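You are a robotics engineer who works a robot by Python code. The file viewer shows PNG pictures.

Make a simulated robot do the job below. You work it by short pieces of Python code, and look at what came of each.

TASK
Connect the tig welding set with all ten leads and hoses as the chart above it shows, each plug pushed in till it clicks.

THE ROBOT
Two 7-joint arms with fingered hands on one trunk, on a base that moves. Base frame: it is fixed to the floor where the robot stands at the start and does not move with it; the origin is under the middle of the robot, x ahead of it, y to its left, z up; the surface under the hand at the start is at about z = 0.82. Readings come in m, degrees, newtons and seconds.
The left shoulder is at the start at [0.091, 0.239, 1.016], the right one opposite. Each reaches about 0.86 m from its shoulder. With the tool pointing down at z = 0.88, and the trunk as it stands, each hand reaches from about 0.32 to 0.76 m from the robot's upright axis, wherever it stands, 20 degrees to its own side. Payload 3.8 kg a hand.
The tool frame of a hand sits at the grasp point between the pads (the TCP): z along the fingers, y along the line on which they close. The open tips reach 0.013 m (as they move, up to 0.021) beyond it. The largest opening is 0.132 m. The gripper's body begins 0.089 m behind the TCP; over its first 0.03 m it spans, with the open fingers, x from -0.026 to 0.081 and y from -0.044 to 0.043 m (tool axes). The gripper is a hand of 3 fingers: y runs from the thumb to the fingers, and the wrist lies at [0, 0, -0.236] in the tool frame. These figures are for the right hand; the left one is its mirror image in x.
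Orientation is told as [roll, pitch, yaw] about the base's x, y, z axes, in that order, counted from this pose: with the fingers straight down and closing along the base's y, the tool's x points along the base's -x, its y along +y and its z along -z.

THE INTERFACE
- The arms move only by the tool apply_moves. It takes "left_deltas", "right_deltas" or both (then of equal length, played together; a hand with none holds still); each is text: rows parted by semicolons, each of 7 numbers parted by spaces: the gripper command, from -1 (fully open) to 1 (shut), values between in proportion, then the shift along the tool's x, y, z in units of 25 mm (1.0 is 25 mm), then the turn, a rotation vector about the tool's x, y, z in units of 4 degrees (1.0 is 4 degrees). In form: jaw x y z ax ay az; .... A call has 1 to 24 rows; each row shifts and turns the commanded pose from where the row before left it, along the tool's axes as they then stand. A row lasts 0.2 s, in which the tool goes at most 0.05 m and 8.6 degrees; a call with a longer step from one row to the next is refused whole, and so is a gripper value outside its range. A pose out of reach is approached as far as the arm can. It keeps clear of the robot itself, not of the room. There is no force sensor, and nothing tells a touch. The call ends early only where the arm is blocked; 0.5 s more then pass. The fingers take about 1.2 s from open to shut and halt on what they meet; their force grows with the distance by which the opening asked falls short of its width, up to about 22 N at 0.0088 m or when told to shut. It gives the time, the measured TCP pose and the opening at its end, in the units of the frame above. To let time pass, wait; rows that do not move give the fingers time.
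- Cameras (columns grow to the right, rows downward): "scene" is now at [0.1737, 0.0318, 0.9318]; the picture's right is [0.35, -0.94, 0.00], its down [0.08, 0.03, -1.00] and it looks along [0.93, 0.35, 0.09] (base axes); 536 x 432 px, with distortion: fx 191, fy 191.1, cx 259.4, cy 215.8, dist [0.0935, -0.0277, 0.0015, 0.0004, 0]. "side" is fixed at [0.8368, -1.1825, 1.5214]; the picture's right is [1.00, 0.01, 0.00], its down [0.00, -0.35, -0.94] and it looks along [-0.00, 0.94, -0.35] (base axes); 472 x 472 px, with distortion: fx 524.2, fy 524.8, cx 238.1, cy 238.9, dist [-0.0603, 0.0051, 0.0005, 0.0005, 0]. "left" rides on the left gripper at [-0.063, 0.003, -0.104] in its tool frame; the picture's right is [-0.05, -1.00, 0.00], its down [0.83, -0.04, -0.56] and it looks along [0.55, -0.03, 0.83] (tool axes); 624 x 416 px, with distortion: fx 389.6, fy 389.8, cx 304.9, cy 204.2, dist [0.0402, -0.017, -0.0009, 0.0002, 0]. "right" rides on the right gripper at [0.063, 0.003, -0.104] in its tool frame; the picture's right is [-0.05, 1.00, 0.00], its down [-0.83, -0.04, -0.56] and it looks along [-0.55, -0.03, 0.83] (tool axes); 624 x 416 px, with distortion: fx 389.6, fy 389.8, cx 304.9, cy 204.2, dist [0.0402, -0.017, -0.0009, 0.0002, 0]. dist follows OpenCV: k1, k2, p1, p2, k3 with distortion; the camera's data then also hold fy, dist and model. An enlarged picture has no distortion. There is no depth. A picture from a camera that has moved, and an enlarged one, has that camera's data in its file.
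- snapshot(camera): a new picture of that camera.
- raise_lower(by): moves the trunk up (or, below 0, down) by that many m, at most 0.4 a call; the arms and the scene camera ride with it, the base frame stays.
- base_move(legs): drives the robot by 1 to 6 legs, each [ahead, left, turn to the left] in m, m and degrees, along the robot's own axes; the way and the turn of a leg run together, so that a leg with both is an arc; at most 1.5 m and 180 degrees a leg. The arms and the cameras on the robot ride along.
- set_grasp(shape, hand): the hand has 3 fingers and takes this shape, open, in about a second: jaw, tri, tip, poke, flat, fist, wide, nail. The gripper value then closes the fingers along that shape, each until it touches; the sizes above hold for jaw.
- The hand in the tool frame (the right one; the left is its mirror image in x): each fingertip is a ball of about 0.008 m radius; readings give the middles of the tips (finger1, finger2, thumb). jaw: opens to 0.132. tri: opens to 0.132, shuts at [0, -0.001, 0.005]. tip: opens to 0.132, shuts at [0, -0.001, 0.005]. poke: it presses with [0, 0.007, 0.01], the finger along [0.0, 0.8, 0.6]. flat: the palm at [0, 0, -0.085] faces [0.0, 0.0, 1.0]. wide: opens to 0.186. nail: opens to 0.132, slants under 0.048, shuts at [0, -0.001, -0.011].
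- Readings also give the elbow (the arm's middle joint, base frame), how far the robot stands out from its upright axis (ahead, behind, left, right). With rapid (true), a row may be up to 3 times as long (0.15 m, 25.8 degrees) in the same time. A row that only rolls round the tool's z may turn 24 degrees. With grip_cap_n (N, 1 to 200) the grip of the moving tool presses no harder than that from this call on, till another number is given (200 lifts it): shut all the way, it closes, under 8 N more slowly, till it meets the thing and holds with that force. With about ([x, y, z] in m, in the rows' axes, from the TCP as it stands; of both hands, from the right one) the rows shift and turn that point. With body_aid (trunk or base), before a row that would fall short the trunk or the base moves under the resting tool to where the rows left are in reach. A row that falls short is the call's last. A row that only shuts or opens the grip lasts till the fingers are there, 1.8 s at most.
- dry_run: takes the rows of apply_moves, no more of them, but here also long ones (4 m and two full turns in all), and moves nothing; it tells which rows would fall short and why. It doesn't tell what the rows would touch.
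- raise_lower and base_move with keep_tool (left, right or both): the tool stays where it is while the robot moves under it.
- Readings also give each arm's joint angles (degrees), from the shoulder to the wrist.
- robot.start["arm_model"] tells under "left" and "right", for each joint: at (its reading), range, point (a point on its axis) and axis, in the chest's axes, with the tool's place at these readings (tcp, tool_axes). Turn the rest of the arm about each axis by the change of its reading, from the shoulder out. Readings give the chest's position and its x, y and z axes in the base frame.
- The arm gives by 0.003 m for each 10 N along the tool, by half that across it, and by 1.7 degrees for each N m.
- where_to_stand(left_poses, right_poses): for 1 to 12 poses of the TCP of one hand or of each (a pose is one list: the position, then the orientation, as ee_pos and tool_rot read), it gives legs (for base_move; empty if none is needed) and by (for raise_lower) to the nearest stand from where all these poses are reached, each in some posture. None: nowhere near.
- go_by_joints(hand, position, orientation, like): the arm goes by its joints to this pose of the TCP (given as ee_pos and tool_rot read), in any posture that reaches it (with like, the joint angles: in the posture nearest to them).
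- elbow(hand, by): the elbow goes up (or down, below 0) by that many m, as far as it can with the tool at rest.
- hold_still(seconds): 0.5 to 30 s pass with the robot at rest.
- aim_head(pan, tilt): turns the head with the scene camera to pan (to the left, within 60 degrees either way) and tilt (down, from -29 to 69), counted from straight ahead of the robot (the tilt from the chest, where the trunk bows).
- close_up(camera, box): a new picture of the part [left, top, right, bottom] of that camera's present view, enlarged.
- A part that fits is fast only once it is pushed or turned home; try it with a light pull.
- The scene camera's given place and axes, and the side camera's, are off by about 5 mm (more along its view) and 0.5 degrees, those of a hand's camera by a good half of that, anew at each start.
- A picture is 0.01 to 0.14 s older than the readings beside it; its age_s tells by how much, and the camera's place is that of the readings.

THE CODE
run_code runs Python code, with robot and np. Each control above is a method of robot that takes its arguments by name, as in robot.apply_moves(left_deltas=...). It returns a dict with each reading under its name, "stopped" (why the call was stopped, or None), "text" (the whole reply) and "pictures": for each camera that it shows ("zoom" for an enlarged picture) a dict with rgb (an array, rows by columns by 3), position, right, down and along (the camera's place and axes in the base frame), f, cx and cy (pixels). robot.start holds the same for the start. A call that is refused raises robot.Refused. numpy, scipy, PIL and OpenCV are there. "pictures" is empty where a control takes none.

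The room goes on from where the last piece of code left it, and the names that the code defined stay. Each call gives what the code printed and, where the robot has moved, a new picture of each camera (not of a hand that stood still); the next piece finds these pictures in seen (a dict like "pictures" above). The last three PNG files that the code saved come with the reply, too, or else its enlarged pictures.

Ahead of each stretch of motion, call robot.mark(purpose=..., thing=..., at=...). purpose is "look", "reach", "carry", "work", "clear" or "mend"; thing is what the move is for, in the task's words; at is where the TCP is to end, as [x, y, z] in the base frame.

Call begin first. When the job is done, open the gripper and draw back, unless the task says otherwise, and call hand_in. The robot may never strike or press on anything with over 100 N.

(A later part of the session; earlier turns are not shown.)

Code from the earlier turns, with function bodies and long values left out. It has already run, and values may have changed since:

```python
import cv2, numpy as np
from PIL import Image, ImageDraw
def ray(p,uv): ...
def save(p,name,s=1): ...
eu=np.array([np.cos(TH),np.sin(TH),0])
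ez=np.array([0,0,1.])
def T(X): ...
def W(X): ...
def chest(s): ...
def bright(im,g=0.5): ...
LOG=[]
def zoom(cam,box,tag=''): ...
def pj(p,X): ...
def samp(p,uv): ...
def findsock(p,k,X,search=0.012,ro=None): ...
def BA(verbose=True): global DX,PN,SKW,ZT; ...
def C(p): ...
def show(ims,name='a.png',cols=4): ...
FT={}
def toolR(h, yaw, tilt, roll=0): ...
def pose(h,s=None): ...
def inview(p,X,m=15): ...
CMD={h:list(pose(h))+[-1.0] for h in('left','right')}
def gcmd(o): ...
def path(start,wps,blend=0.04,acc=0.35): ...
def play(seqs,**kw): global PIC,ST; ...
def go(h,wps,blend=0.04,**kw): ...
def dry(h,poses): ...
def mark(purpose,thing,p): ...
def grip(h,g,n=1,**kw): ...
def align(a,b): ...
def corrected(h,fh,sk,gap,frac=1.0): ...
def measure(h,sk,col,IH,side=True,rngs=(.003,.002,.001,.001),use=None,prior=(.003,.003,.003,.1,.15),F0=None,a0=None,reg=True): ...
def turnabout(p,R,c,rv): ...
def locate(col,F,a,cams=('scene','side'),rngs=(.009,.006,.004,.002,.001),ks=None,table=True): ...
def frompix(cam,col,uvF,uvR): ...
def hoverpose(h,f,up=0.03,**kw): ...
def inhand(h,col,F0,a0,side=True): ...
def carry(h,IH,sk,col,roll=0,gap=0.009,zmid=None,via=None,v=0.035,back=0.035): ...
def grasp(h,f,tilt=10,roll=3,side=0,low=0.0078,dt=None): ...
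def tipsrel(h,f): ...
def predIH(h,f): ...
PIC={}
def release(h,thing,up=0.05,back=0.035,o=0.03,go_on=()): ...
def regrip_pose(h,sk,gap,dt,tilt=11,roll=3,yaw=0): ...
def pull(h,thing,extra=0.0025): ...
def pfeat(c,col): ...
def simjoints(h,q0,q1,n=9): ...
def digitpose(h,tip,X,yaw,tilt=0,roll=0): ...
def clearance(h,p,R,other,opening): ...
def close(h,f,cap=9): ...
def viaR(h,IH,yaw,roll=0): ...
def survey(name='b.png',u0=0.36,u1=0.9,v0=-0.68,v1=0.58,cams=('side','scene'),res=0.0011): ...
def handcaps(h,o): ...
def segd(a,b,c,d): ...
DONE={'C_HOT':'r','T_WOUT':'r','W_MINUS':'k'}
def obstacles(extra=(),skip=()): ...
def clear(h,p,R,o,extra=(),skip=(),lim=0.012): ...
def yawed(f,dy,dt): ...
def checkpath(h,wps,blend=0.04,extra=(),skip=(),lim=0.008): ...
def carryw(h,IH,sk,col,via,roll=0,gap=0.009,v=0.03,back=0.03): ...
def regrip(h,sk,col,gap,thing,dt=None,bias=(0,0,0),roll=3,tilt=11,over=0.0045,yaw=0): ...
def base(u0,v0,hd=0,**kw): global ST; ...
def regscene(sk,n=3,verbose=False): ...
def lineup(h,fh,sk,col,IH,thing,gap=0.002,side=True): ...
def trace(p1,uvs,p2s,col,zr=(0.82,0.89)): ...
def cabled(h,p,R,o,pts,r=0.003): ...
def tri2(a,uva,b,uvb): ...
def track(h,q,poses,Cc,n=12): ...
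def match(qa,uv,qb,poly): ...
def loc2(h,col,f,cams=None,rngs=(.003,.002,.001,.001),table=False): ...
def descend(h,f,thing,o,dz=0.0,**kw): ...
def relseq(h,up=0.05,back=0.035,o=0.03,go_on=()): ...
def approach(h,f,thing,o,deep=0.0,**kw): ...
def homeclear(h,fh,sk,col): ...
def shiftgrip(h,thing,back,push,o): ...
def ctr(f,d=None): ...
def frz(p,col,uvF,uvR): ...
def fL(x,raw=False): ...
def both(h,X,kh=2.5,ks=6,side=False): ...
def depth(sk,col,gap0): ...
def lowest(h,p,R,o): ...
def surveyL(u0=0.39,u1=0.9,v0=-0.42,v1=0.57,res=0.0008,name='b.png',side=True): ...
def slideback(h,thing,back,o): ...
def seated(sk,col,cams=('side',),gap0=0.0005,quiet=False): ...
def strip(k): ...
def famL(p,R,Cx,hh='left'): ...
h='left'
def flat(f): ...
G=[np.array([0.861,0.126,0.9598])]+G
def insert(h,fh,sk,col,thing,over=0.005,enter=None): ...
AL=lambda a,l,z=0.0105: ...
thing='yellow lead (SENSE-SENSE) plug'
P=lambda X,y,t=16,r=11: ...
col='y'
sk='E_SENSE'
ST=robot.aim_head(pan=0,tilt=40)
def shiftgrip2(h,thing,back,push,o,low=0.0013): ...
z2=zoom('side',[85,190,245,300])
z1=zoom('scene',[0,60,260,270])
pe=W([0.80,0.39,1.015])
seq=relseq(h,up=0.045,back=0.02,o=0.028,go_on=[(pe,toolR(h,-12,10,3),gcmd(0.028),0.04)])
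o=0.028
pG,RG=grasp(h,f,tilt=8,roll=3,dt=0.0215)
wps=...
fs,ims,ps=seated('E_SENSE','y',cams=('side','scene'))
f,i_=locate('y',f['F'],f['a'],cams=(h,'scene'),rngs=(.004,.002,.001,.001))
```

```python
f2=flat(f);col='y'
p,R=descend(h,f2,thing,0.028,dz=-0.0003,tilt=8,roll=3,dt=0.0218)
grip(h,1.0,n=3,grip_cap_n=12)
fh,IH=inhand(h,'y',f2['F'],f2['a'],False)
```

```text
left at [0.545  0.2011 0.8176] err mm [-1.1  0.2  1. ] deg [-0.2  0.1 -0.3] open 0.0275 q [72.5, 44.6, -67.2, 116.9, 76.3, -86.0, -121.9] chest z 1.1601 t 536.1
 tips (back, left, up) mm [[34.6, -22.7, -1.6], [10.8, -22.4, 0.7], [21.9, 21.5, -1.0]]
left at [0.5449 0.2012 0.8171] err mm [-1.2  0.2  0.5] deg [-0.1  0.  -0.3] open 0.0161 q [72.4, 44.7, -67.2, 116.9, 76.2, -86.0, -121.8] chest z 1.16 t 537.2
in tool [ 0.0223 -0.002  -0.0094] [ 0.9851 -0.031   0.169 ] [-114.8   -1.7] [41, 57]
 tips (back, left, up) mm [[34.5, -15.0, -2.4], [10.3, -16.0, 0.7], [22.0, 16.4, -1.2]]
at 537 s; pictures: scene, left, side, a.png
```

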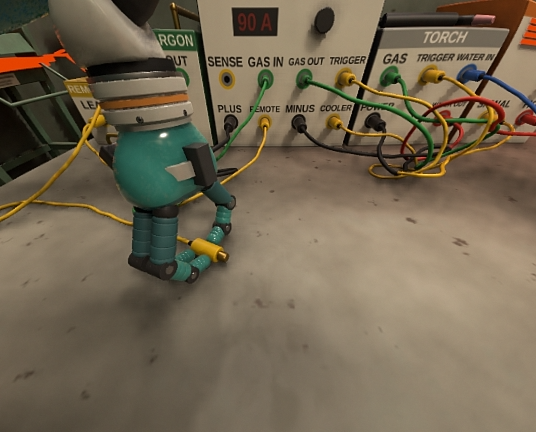

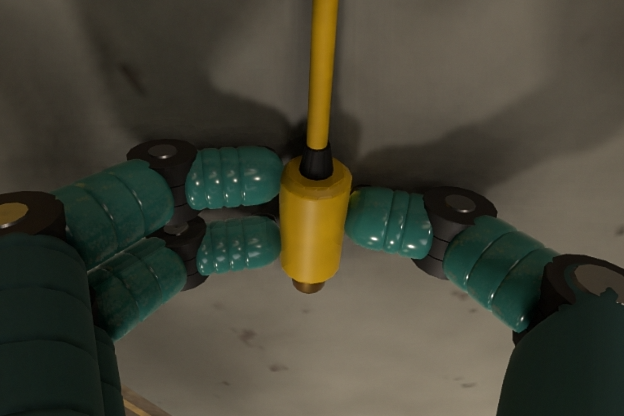

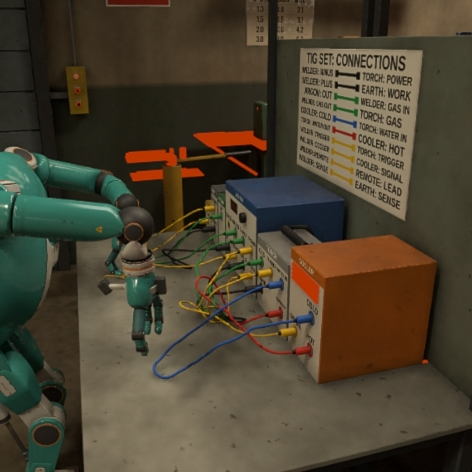

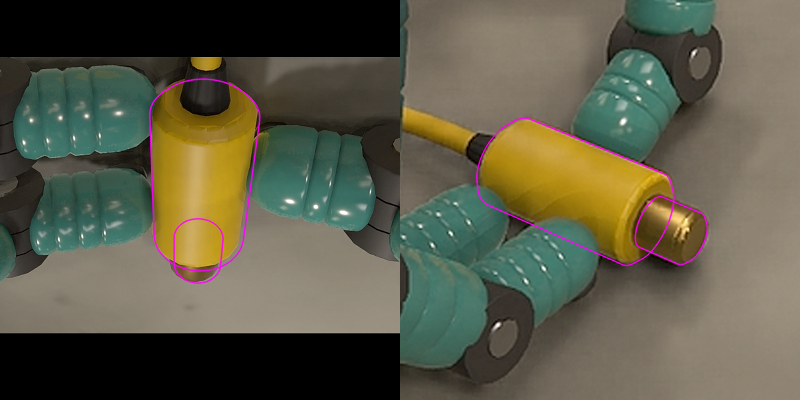

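```python
sk='W_SENSE';pc,Rc=CMD[h][:2]
IH=(np.array([0.0222,-0.0025,-0.0088]),np.array([0.987,-0.04,0.15]))
w=carryw(h,IH,sk,col,via=[([0.535,0.215,0.935],-100,3),([0.66,0.235,1.005],-42,3)],roll=3,v=0.028)
p1,R1=w[-1][:2]
wps=[(pc+ez*0.003,Rc,1.0,0.002),(pc+ez*0.03-eu*0.008,Rc,1.0,0.012)]+w[:2]+[(p1+W([-0.045,0.002,0.018]),R1,1.0,0.026),(p1,R1,1.0,0.012)]
checkpath(h,wps,blend=0.06)
print([cabled(h,p_,R_,0.018,G)[0] for p_,R_,g_ in path(CMD[h],wps,0.06)[-10:]])
for t in track(h,ST['left_joint angles'],[tuple(CMD[h][:2])]+[(w_[0],w_[1]) for w_ in wps]+[(p1+eu*0.026,R1)],chest(ST)): print(t)
mark('carry',thing,p1)
go(h,wps,blend=0.06)
fh,IH,pcs=measure(h,sk,col,IH);tipsrel(h,fh)
```

```text
path clearance {}
[113.2, 92.8, 75.0, 57.5, 44.5, 39.0, 35.0, 31.2, 28.5, 27.0]
(array([  90.,   48.,  -88.,  117.,   84.,  -69., -119.]), np.float64(0.0), array([0.54, 0.51, 1.14]))
(array([  93.,   50.,  -86.,  120.,   87.,  -70., -117.]), np.float64(0.0), array([0.54, 0.51, 1.16]))
(array([ 101.,   59.,  -81.,  127.,   98.,  -73., -104.]), np.float64(0.1), array([0.52, 0.54, 1.22]))
(array([109.,  61., -81., 108., 103., -76., -64.]), np.float64(0.0), array([0.51, 0.54, 1.26]))
(array([108.,  38., -84.,  67.,  97., -77., -41.]), np.float64(0.0), array([0.56, 0.43, 1.22]))
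(array([105.,  29., -81.,  47.,  95., -78., -52.]), np.float64(0.0), array([0.57, 0.38, 1.19]))
(array([106.,  20., -77.,  26.,  93., -81., -64.]), np.float64(0.2), array([0.57, 0.33, 1.18]))
left at [0.8545 0.2011 0.9494] err mm [-1.  -1.4  1.6] deg [-0.1  0.2 -0.1] open 0.0138 q [97.6, 26.3, -59.9, 46.9, 75.9, -87.4, -53.2] chest z 1.1604 t 543.3
 left shift [-0.2  1.  -0.3] n113 r[16.49 11.62]; scene shift [-0.1  0.3 -0.2] n58 r[16.64 11.81]; side shift [-0.1  0.1  0.2] n101 r[16.37 11.14];
tip-socket [-11.   -2.5   0.5] face [-21.4  -2.3   0.4] yaw,pitch [-0.9  0.7] [42, 37, 22] sd [0.2 0.2 0.1] [0.4 0.4]
in tool [ 0.021  -0.0016 -0.0078] [ 0.9903 -0.0256  0.1363] was [ 0.0222 -0.0025 -0.0088] [ 0.987 -0.04   0.15 ]
 tips (back, left, up) mm [[33.3, -14.9, -0.6], [9.2, -15.5, 2.8], [21.1, 15.7, 0.9]]
at 543 s; pictures: scene, left, side, a.png
```

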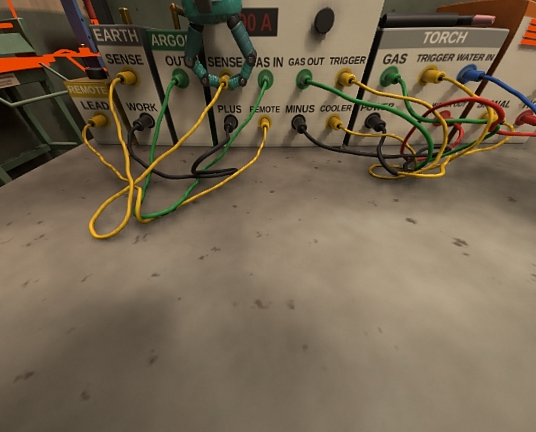

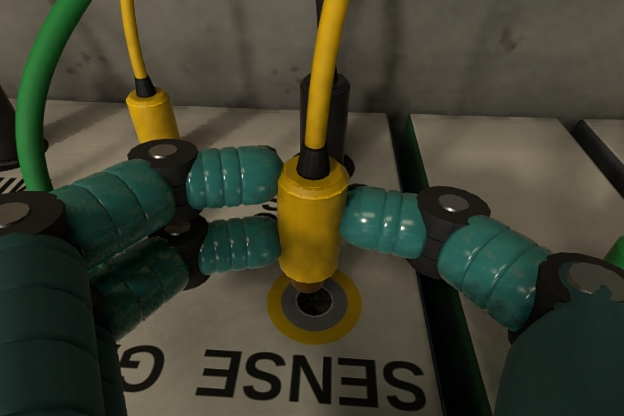

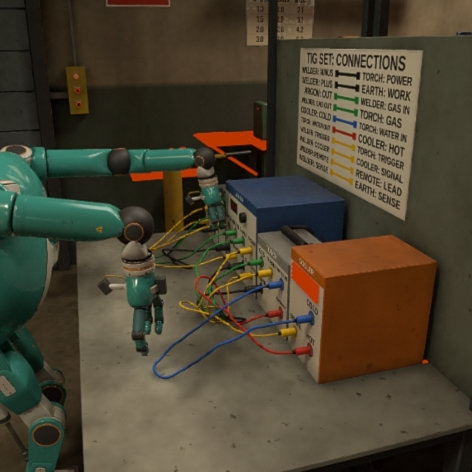

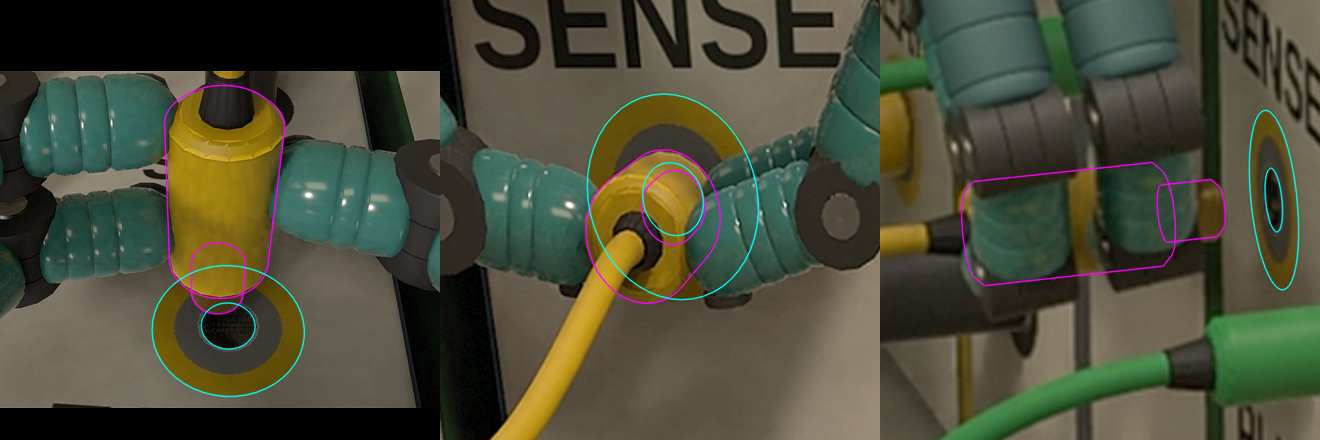

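```python
homeclear(h,fh,sk,col)
p2,R2=corrected(h,fh,sk,0.0025);dry(h,[(p2,R2),(p2+eu*0.02,R2)])
ph=p2+eu*0.013
print([(n,round(0.8953-max(T(ph+R2@a)[0],T(ph+R2@b)[0])-r,4),round(T(ph+R2@b)[2],3)) for a,b,r,n in handcaps(h,0.016) if n in('palm','wrist','f_prox')])
fh,IH=lineup(h,fh,sk,col,IH,thing,gap=0.003)
```

```text
{'panel': (0.2, 'f_dist')}
every row is in reach
left fingertips at the last pose, as now bent (base frame): [[0.775, 0.437, 0.958], [0.798, 0.443, 0.962], [0.778, 0.47, 0.959]]
[('f_prox', np.float64(0.0036), np.float64(1.038)), ('f_prox', np.float64(0.0273), np.float64(1.035)), ('palm', np.float64(0.0054), np.float64(1.058)), ('wrist', np.float64(0.002), np.float64(1.185))]
left at [0.8608 0.2039 0.9489] err mm [-2.4 -0.6  1.2] deg [-0.2 -0.1 -0.4] open 0.0133 q [98.7, 24.3, -59.8, 41.4, 76.0, -87.2, -55.5] chest z 1.1604 t 544.0
 left shift [0.2 0.2 0.3] n106 r[16.71 11.77]; scene shift [-0.   0.2 -0.1] n59 r[16.65 11.83]; side shift [-0.2  0.1  0.2] n88 r[16.37 11.11];
tip-socket [-3.4 -0.1 -0.9] face [-13.8   0.   -0.9] yaw,pitch [-0.9 -0. ] [42, 35, 20] sd [0.2 0.2 0.1] [0.4 0.4]
in tool [ 0.0221 -0.001  -0.0069] [ 0.9897 -0.0143  0.1423] was [ 0.021  -0.0016 -0.0078] [ 0.9903 -0.0256  0.1363]
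 tips (back, left, up) mm [[35.2, -14.2, 0.7], [10.2, -15.0, 3.4], [22.0, 16.1, -0.2]]
at 544 s; pictures: scene, left, side, a.png
```

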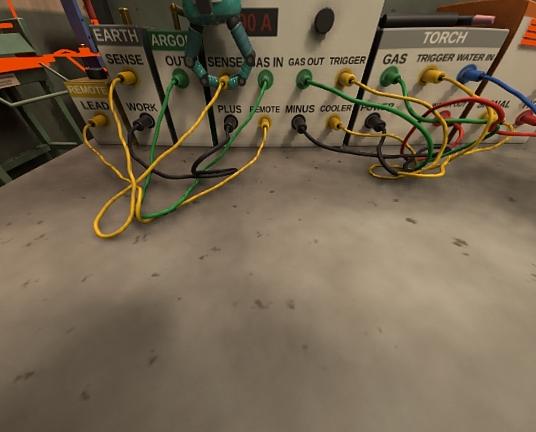

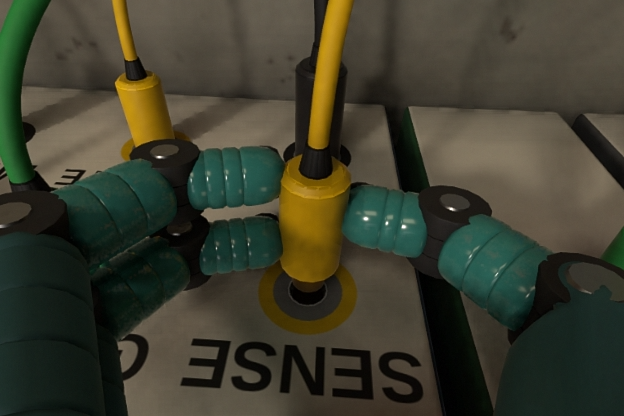

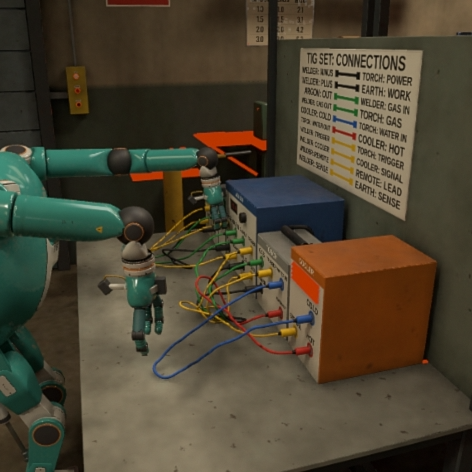

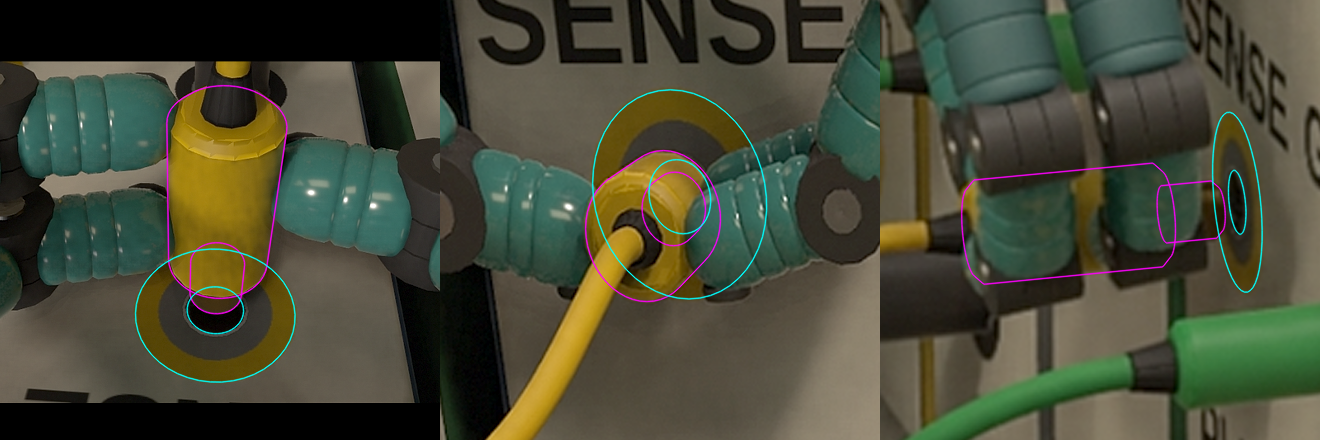

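```python
fh['F']=fh['F']+ez*0.0003
ok=insert(h,fh,sk,col,thing,over=0.005)
f,ims=depth(sk,col,0.0005);show(ims)
```

```text
left at [0.8664 0.2033 0.949 ] err mm [-3.6 -0.8  0.7] deg [-0.2 -0.1 -0.2] open 0.0132 q [99.8, 22.3, -59.8, 36.6, 75.8, -86.7, -57.1] chest z 1.1599 t 544.9
left at [0.8776 0.2032 0.9487] err mm [-4.5 -1.   0.4] deg [-0.2  0.1 -0.4] open 0.0125 q [102.3, 17.7, -59.6, 25.1, 76.0, -85.3, -63.2] chest z 1.1598 t 546.0
W_SENSE face [ 0.9 -0.   0. ] [0.2 0.2] [6, 29, 36]
 tips (back, left, up) mm [[32.7, -13.2, 0.0], [8.1, -14.7, 2.1], [20.2, 16.2, 0.3]]
at 546 s; pictures: scene, left, side, a.png
```

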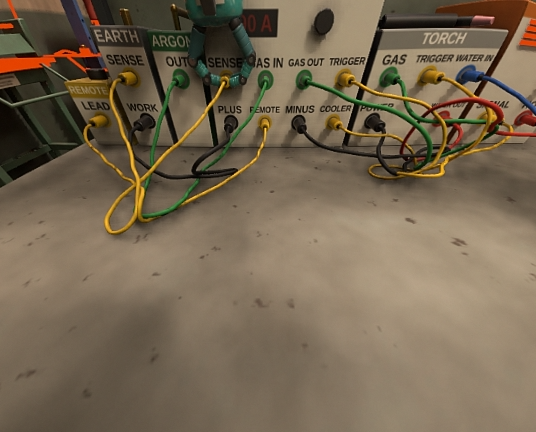

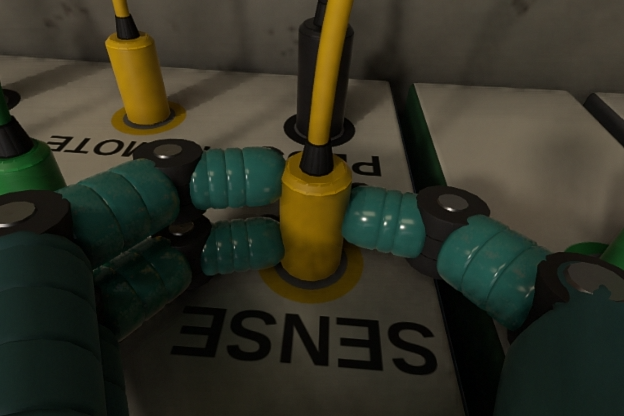

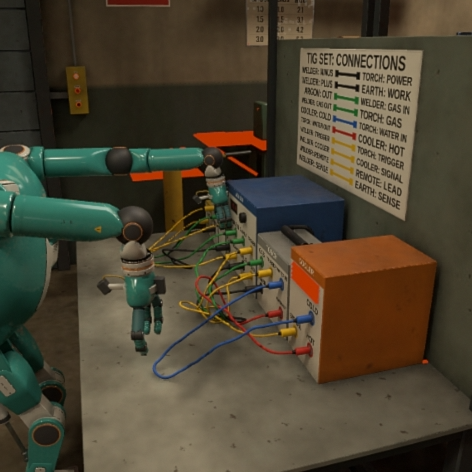

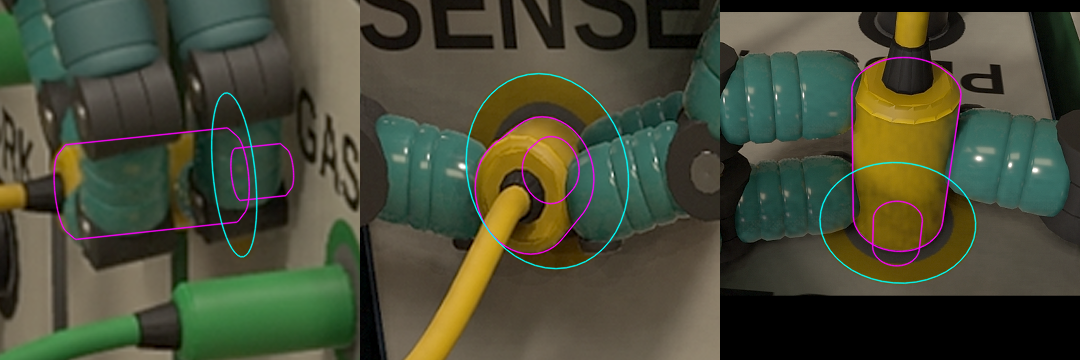

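```python
pull(h,thing,extra=0.002)
f,ims=depth(sk,col,0.0005);show(ims)
```

```text
left at [0.8746 0.2031 0.9485] err mm [ 0.1 -1.   0.2] deg [-0.2 -0.4 -0.2] open 0.0121 q [100.9, 20.3, -59.5, 31.5, 75.5, -85.9, -59.8] chest z 1.1597 t 546.9
W_SENSE face [0.8 0.  0. ] [-0.2  0.2] [5, 27, 36]
 tips (back, left, up) mm [[35.5, -13.5, -0.3], [10.9, -14.7, 2.1], [23.3, 16.0, 0.1]]
at 547 s; pictures: scene, side, a.png
```

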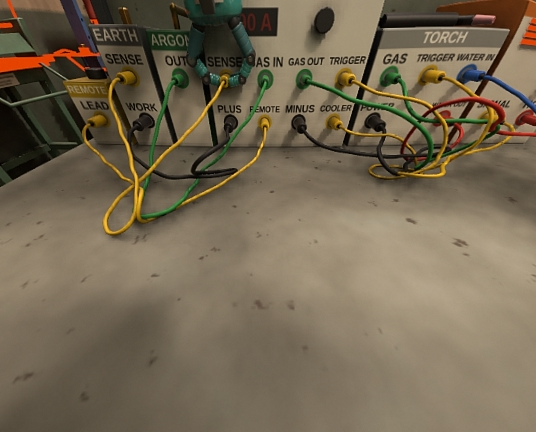

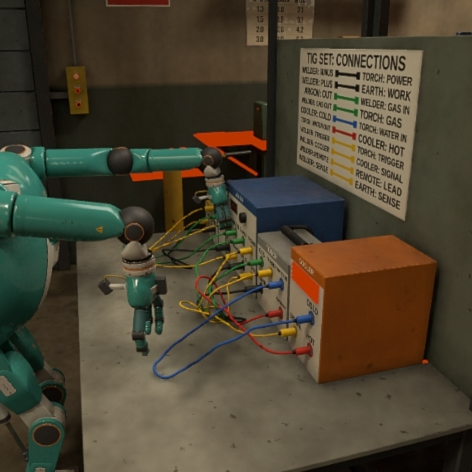

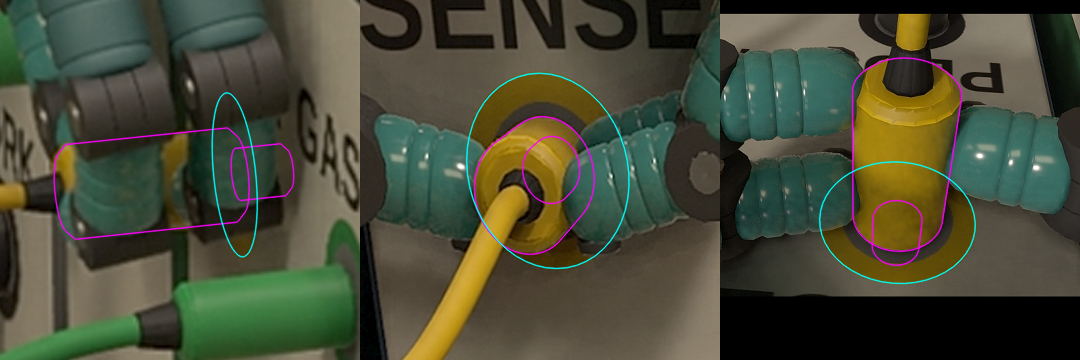

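```python
DONE[sk]=col
pe=W([0.63,0.40,1.04]);Re=toolR(h,-10,8,3)
seq=relseq(h,up=0.04,back=0.03,o=0.028,go_on=[(W([0.75,0.27,1.025]),toolR(h,-5,9,3),gcmd(0.06),0.04),(pe,Re,-1.0,0.04)])
worst={}
for p_,R_,g_ in seq:
    for k,v in clear(h,p_,R_,min(0.06,(1-g_)*0.066),skip=('W_SENSE',),lim=0.012).items(): worst[k]=min(worst.get(k,(9e9,'')),v)
print(worst)
mark('clear',thing,pe);play({h:seq})
PIC.clear();ims=[];res={}
for k,c in DONE.items():
    try:
        f_,i_,ps=seated(k,c,cams=('side',));ims+=i_;res[k]=T(f_['F']-SKW[k])[0]*1000
    except Exception as e_: print(k,'ERR',e_)
show([cv2.putText(np.ascontiguousarray(i),k,(5,20),0,0.6,(255,255,255),2) for i,k in zip(ims,res)],cols=5);print(len(DONE))
```

```text
{'panel': (-0.2, 'f_mid')}
left at [0.6283 0.4008 1.04  ] err mm [-1.7  0.8  0. ] deg [-0.1 -0.1  0. ] open 0.1228 q [79.6, 81.4, -43.0, 117.9, 98.7, -95.4, -42.8] chest z 1.1597 t 550.1
C_HOT face [-0.1  0.1  0.1] [-0.1 -2.2] [50]
T_WOUT face [0. 0. 0.] [-0.   0.1] [58]
W_MINUS face [-0.1  0.   0.1] [0. 2.] [71]
T_POWER face [-0.3  0.1  0.2] [-0.2 -0.1] [69]
W_COOLER face [0.7 0.  0. ] [-0.1  0.1] [55]
C_SIGNAL face [0.3 0.  0.1] [-0.1 -0.9] [59]
T_GAS face [-0.1  0.   0. ] [0.  0.5] [40]
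T_TRIG face [ 0. -0. -0.] [0. 1.] [59]
W_TRIG face [0.5 0.  0. ] [0.1 1.8] [53]
W_GASOUT face [-0.  0.  0.] [-0.  -0.6] [33]
C_COLD face [-0.6  0.   0. ] [-0.  -1.6] [35]
T_WIN face [-0.4  0.   0. ] [-0.  -1.1] [36]
A_OUT face [-0.2  0.   0. ] [0.  0.4] [38]
W_REMOTE face [-0.3  0.1  0.1] [-0.  -0.7] [44]
W_GASIN face [-0.1  0.   0. ] [-0.1 -0.6] [31]
E_WORK face [-0.1  0.   0.1] [-0.  -0.6] [48]
W_PLUS face [-0.1  0.1  0.2] [-0.1 -1.2] [60]
R_LEAD face [0.3 0.  0.1] [ 0.  -1.6] [38]
E_SENSE face [-0.7  0.   0. ] [-0. -1.] [40]
W_SENSE face [-0.1  0.   0.1] [-0.  -1.1] [57]
20
at 550 s; pictures: scene, left, side, a.png
```

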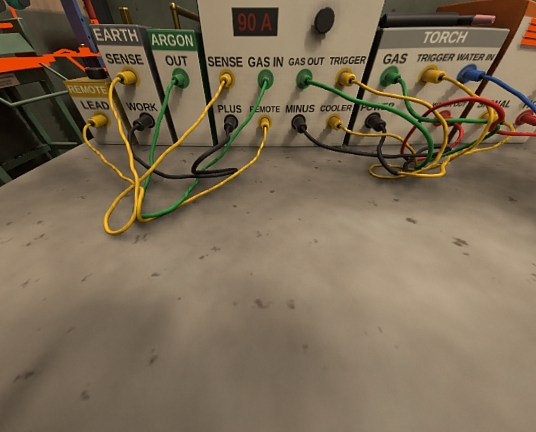

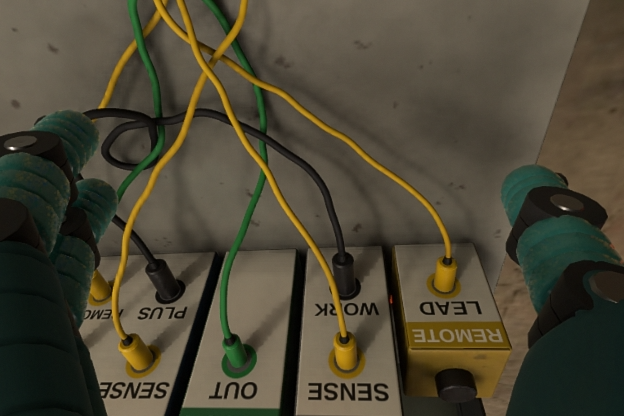

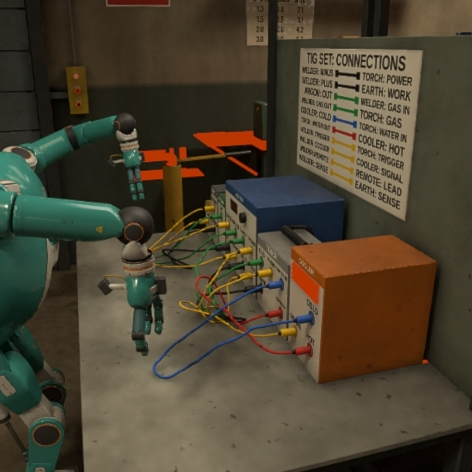

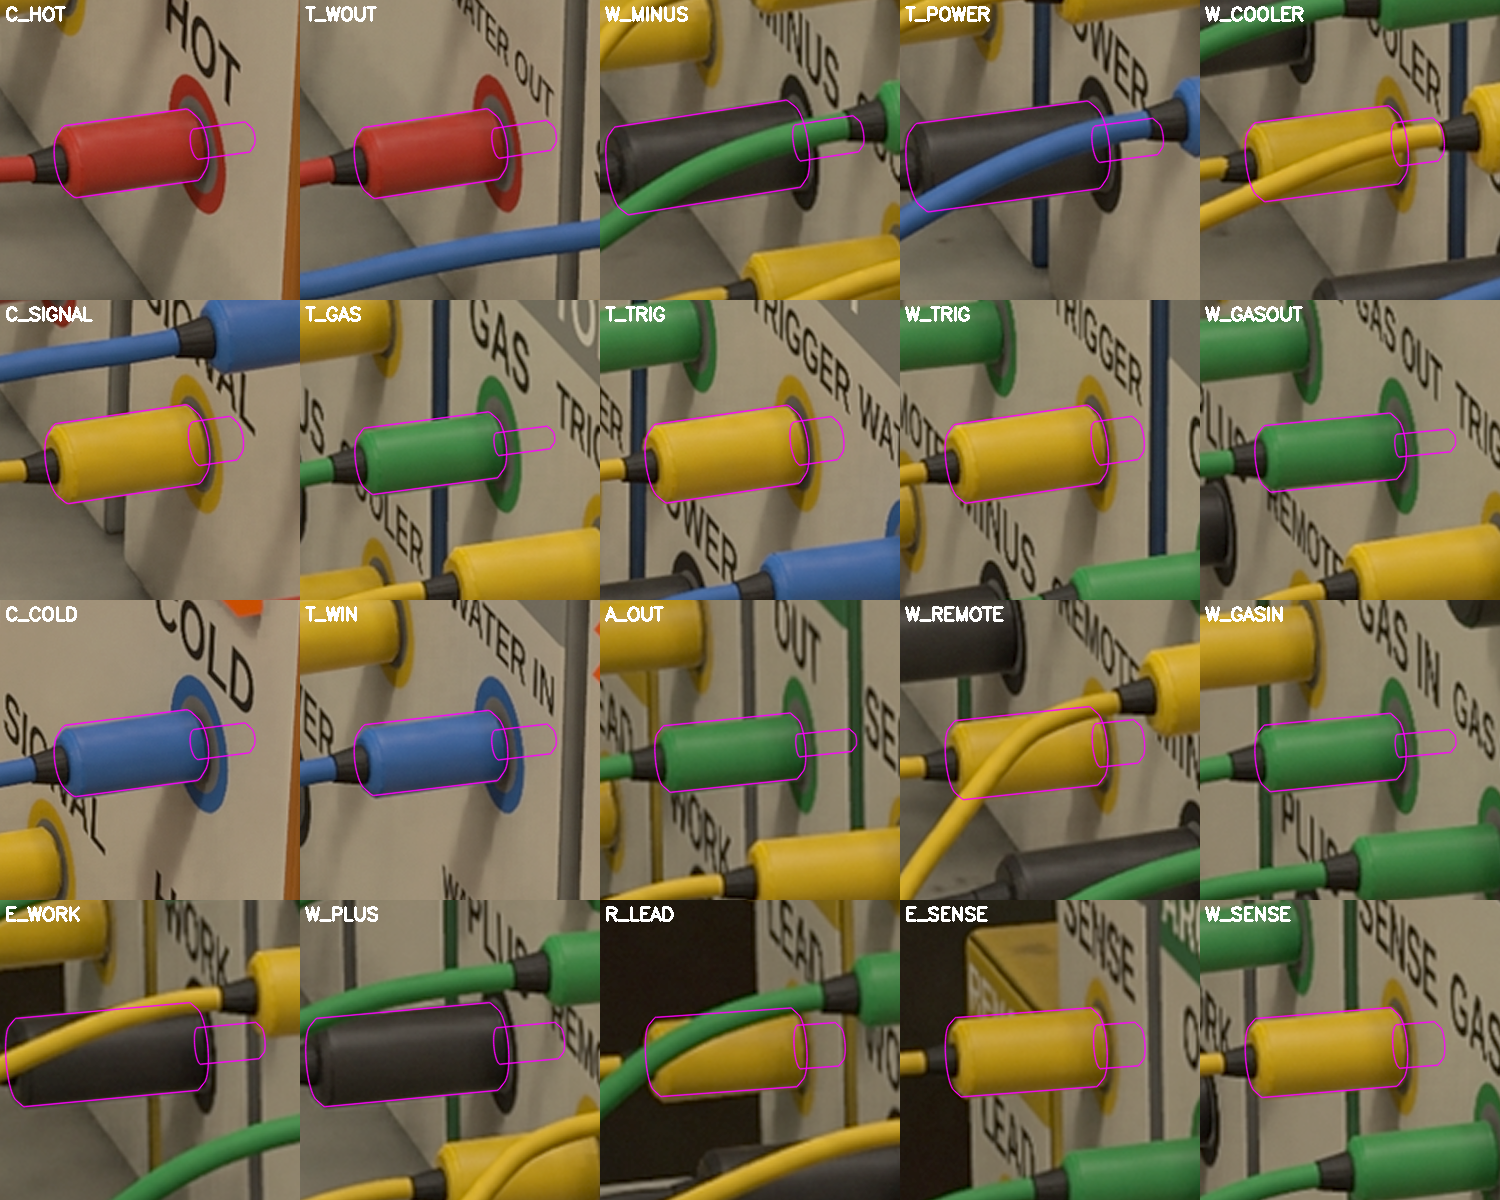

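```python
ims=[]
for k in('E_SENSE','W_SENSE','R_LEAD'):
    f_,i_,ps=seated(k,'y',cams=('side','scene','left'),gap0=0.0);ims+=i_
show(ims,'a.png',cols=5)
show([strip(k)[:,150:] for k in []] or [cv2.putText(np.ascontiguousarray(strip(k)[:,120:]),k,(5,270),0,0.7,(255,255,255),2) for k in('E_SENSE','W_SENSE','R_LEAD','W_REMOTE','W_TRIG','T_TRIG','C_SIGNAL','W_COOLER','C_HOT','T_WOUT','C_COLD','T_WIN')],'b.png',cols=3)
zc=zoom('side',[290,40,430,230]);save(np.array(Image.fromarray(zc['rgb']).resize((900,900))),'c.png')
```

```text
E_SENSE face [ 0.  -0.   0.1] [ 0.1 -0.3] [31, 34, 42]
W_SENSE face [ 0.4 -0.   0.2] [-1.3 -0.5] [56, 40, 48]
R_LEAD face [0.5 0.  0.2] [ 0.6 -0.4] [23, 34, 45]
at 550 s; pictures: a.png, b.png, c.png
```

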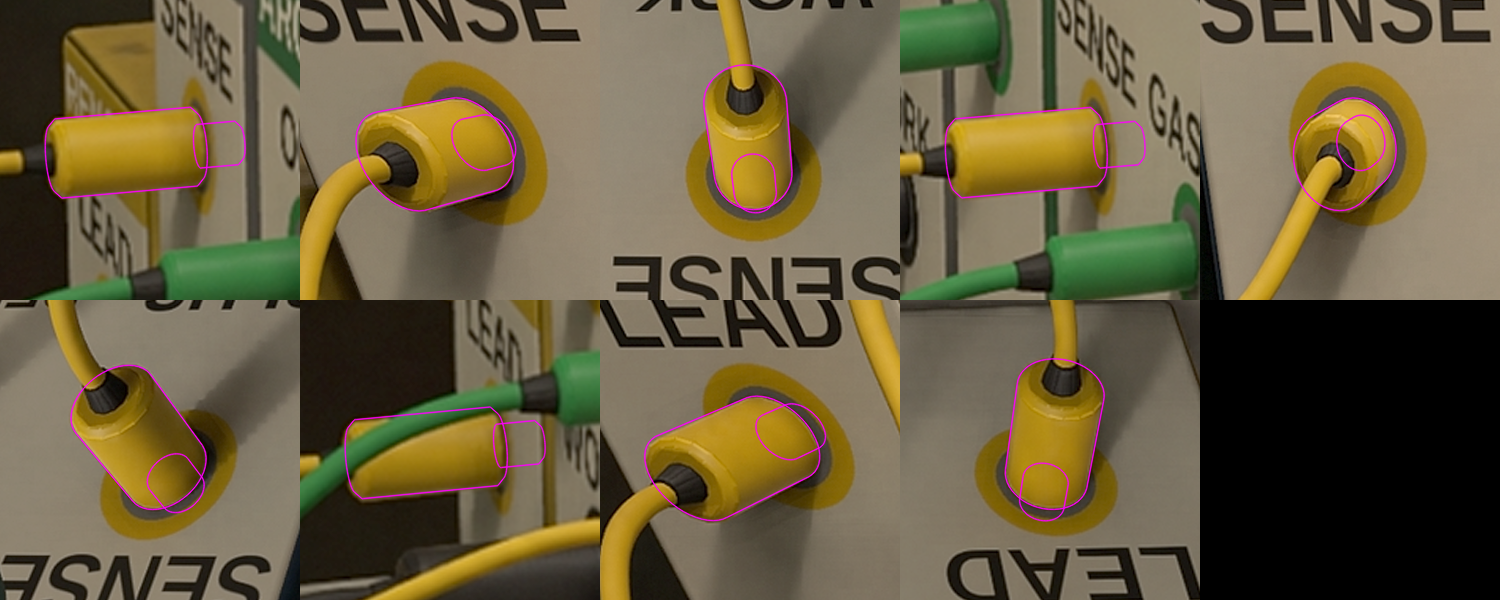

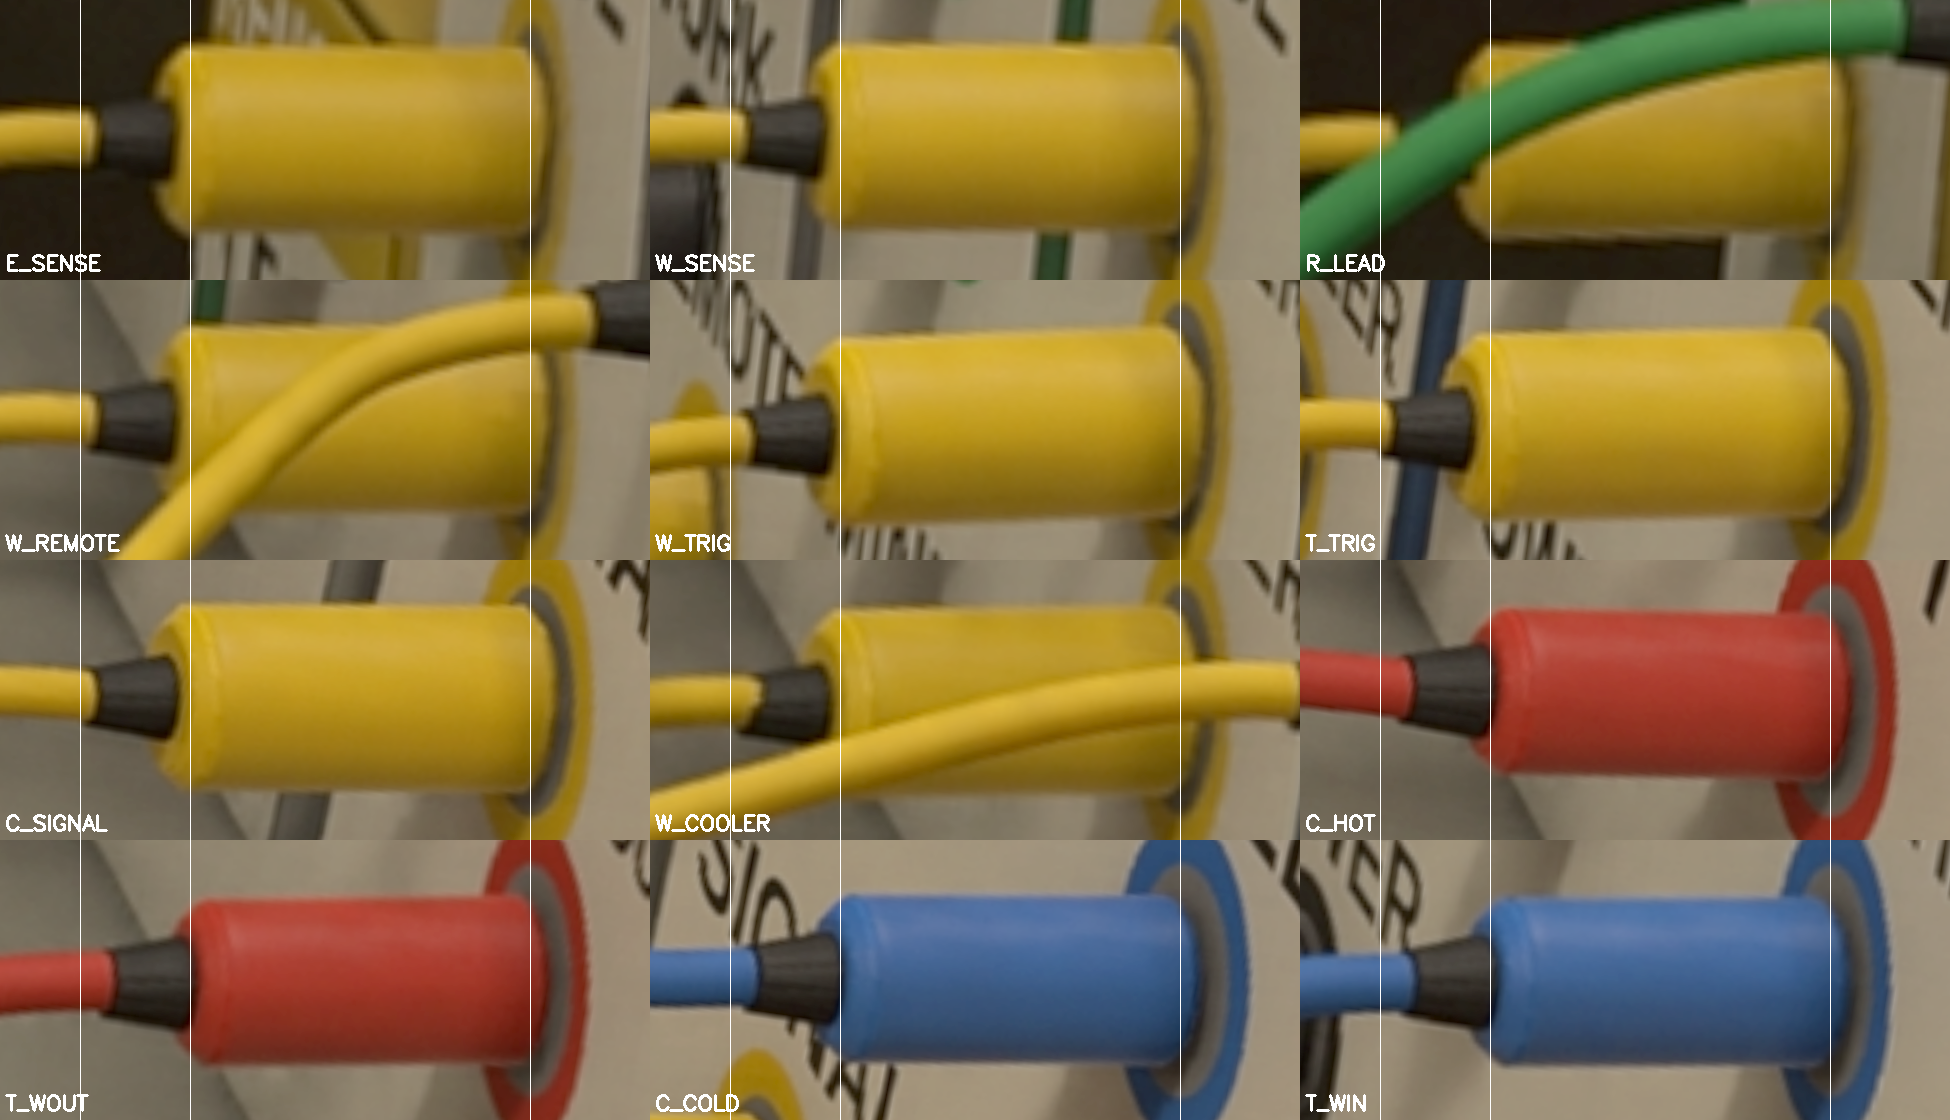

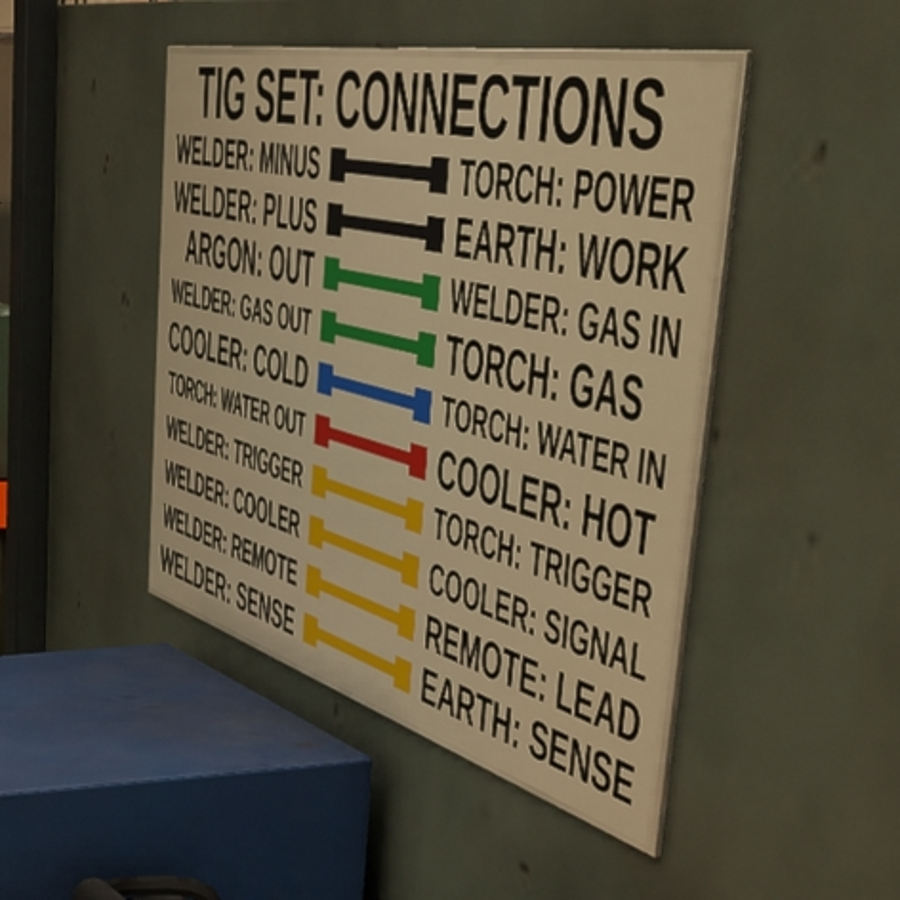

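```python
ims=[];PIC.clear()
for k in('C_COLD','T_WIN','C_HOT'):
    f_,i_,ps=seated(k,DONE[k],cams=('side','right'),gap0=0.0);ims+=i_
show(ims,'a.png',cols=6)
# history of the COLD plug's boot end in side zooms
k='C_COLD';out=[]
for i,q0 in enumerate(LOG):
    if q0.get('cam')!='side' or q0['f']<2500: continue
    q=C(q0)
    if not(inview(q,SKW[k]+eu*0.01) and inview(q,SKW[k]-eu*0.055)): continue
    r=findsock(q,k,SKW[k],0.003)
    if r and r['n']>=45:
        o_,v_=ray(q,r['uv']);d=SKW[k]-o_;d-=v_*(v_@d);q['position']=q['position']+d
    view=SKW[k]-eu*0.03-q['position'];up=np.cross(eu,view);up/=np.linalg.norm(up);up*=np.sign(up[2])
    us=np.arange(-0.055,0.008,0.0001);zs=np.arange(0.011,-0.011,-0.0001)
    im=bright(np.nan_to_num(samp(q,pj(q,SKW[k]+us[None,:,None]*eu+zs[:,None,None]*up))).clip(0,255).astype(np.uint8),0.7).copy()
    for x in(-0.042,-0.034,0): cv2.line(im,(int((x+0.055)/0.0001),0),(int((x+0.055)/0.0001),220),(255,255,255),1)
    cv2.putText(im,str(i),(5,20),0,0.7,(255,255,255),2);out.append(im)
print(len(out));show(out[-15:],'b.png',cols=3)
```

```text
C_COLD face [-0.5  0.   0. ] [0.  0.2] [34]
T_WIN face [-0.4  0.   0. ] [-0.  -1.1] [37]
C_HOT face [ 0.1  0.3 -0. ] [-1.8 -1.2] [51, 35]
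37
at 550 s; pictures: a.png, b.png
```

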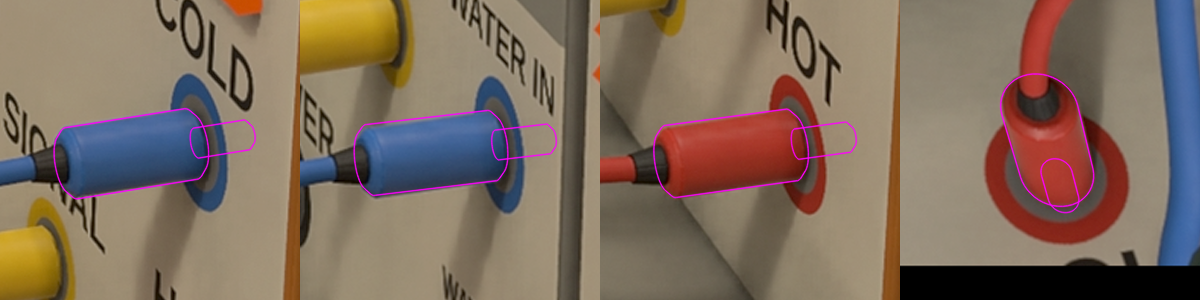

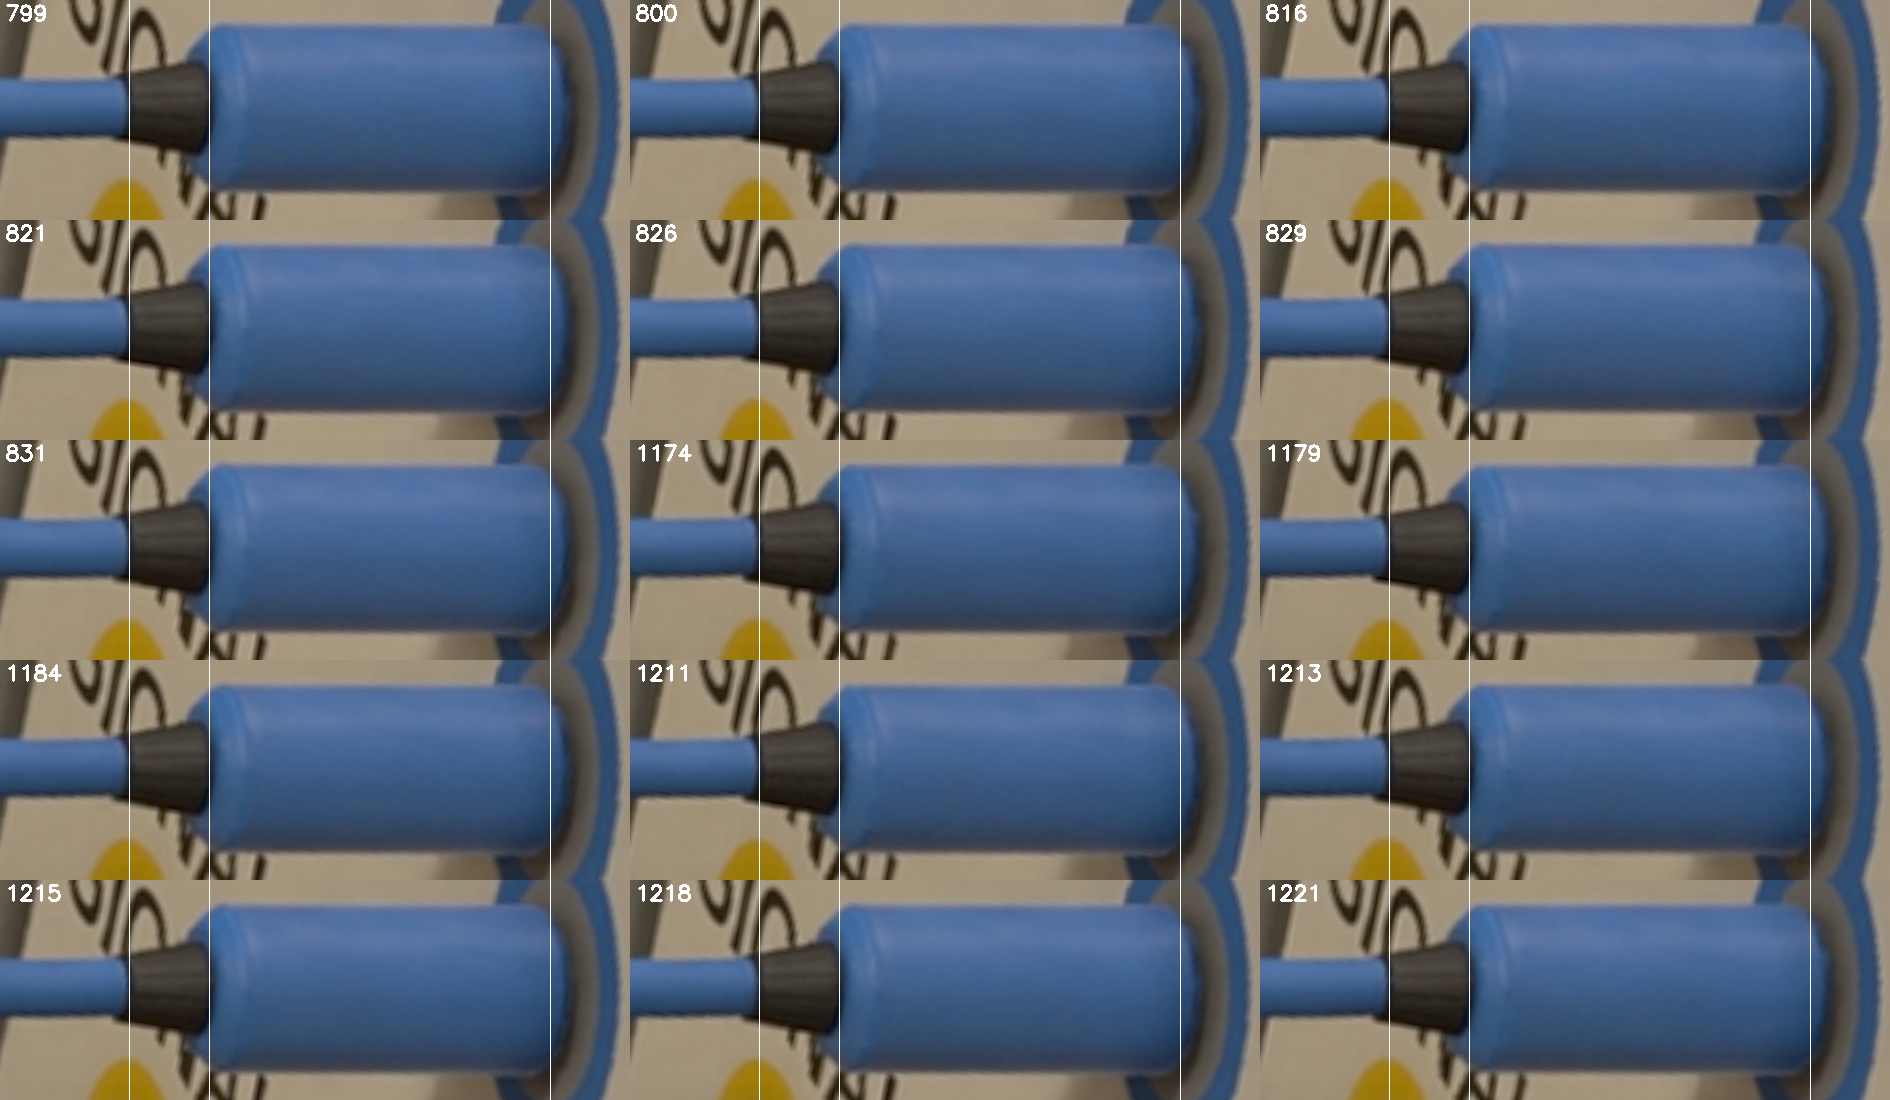

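```python
show(out[4:22],'b.png',cols=3)
```

```text
at 550 s; pictures: b.png
```

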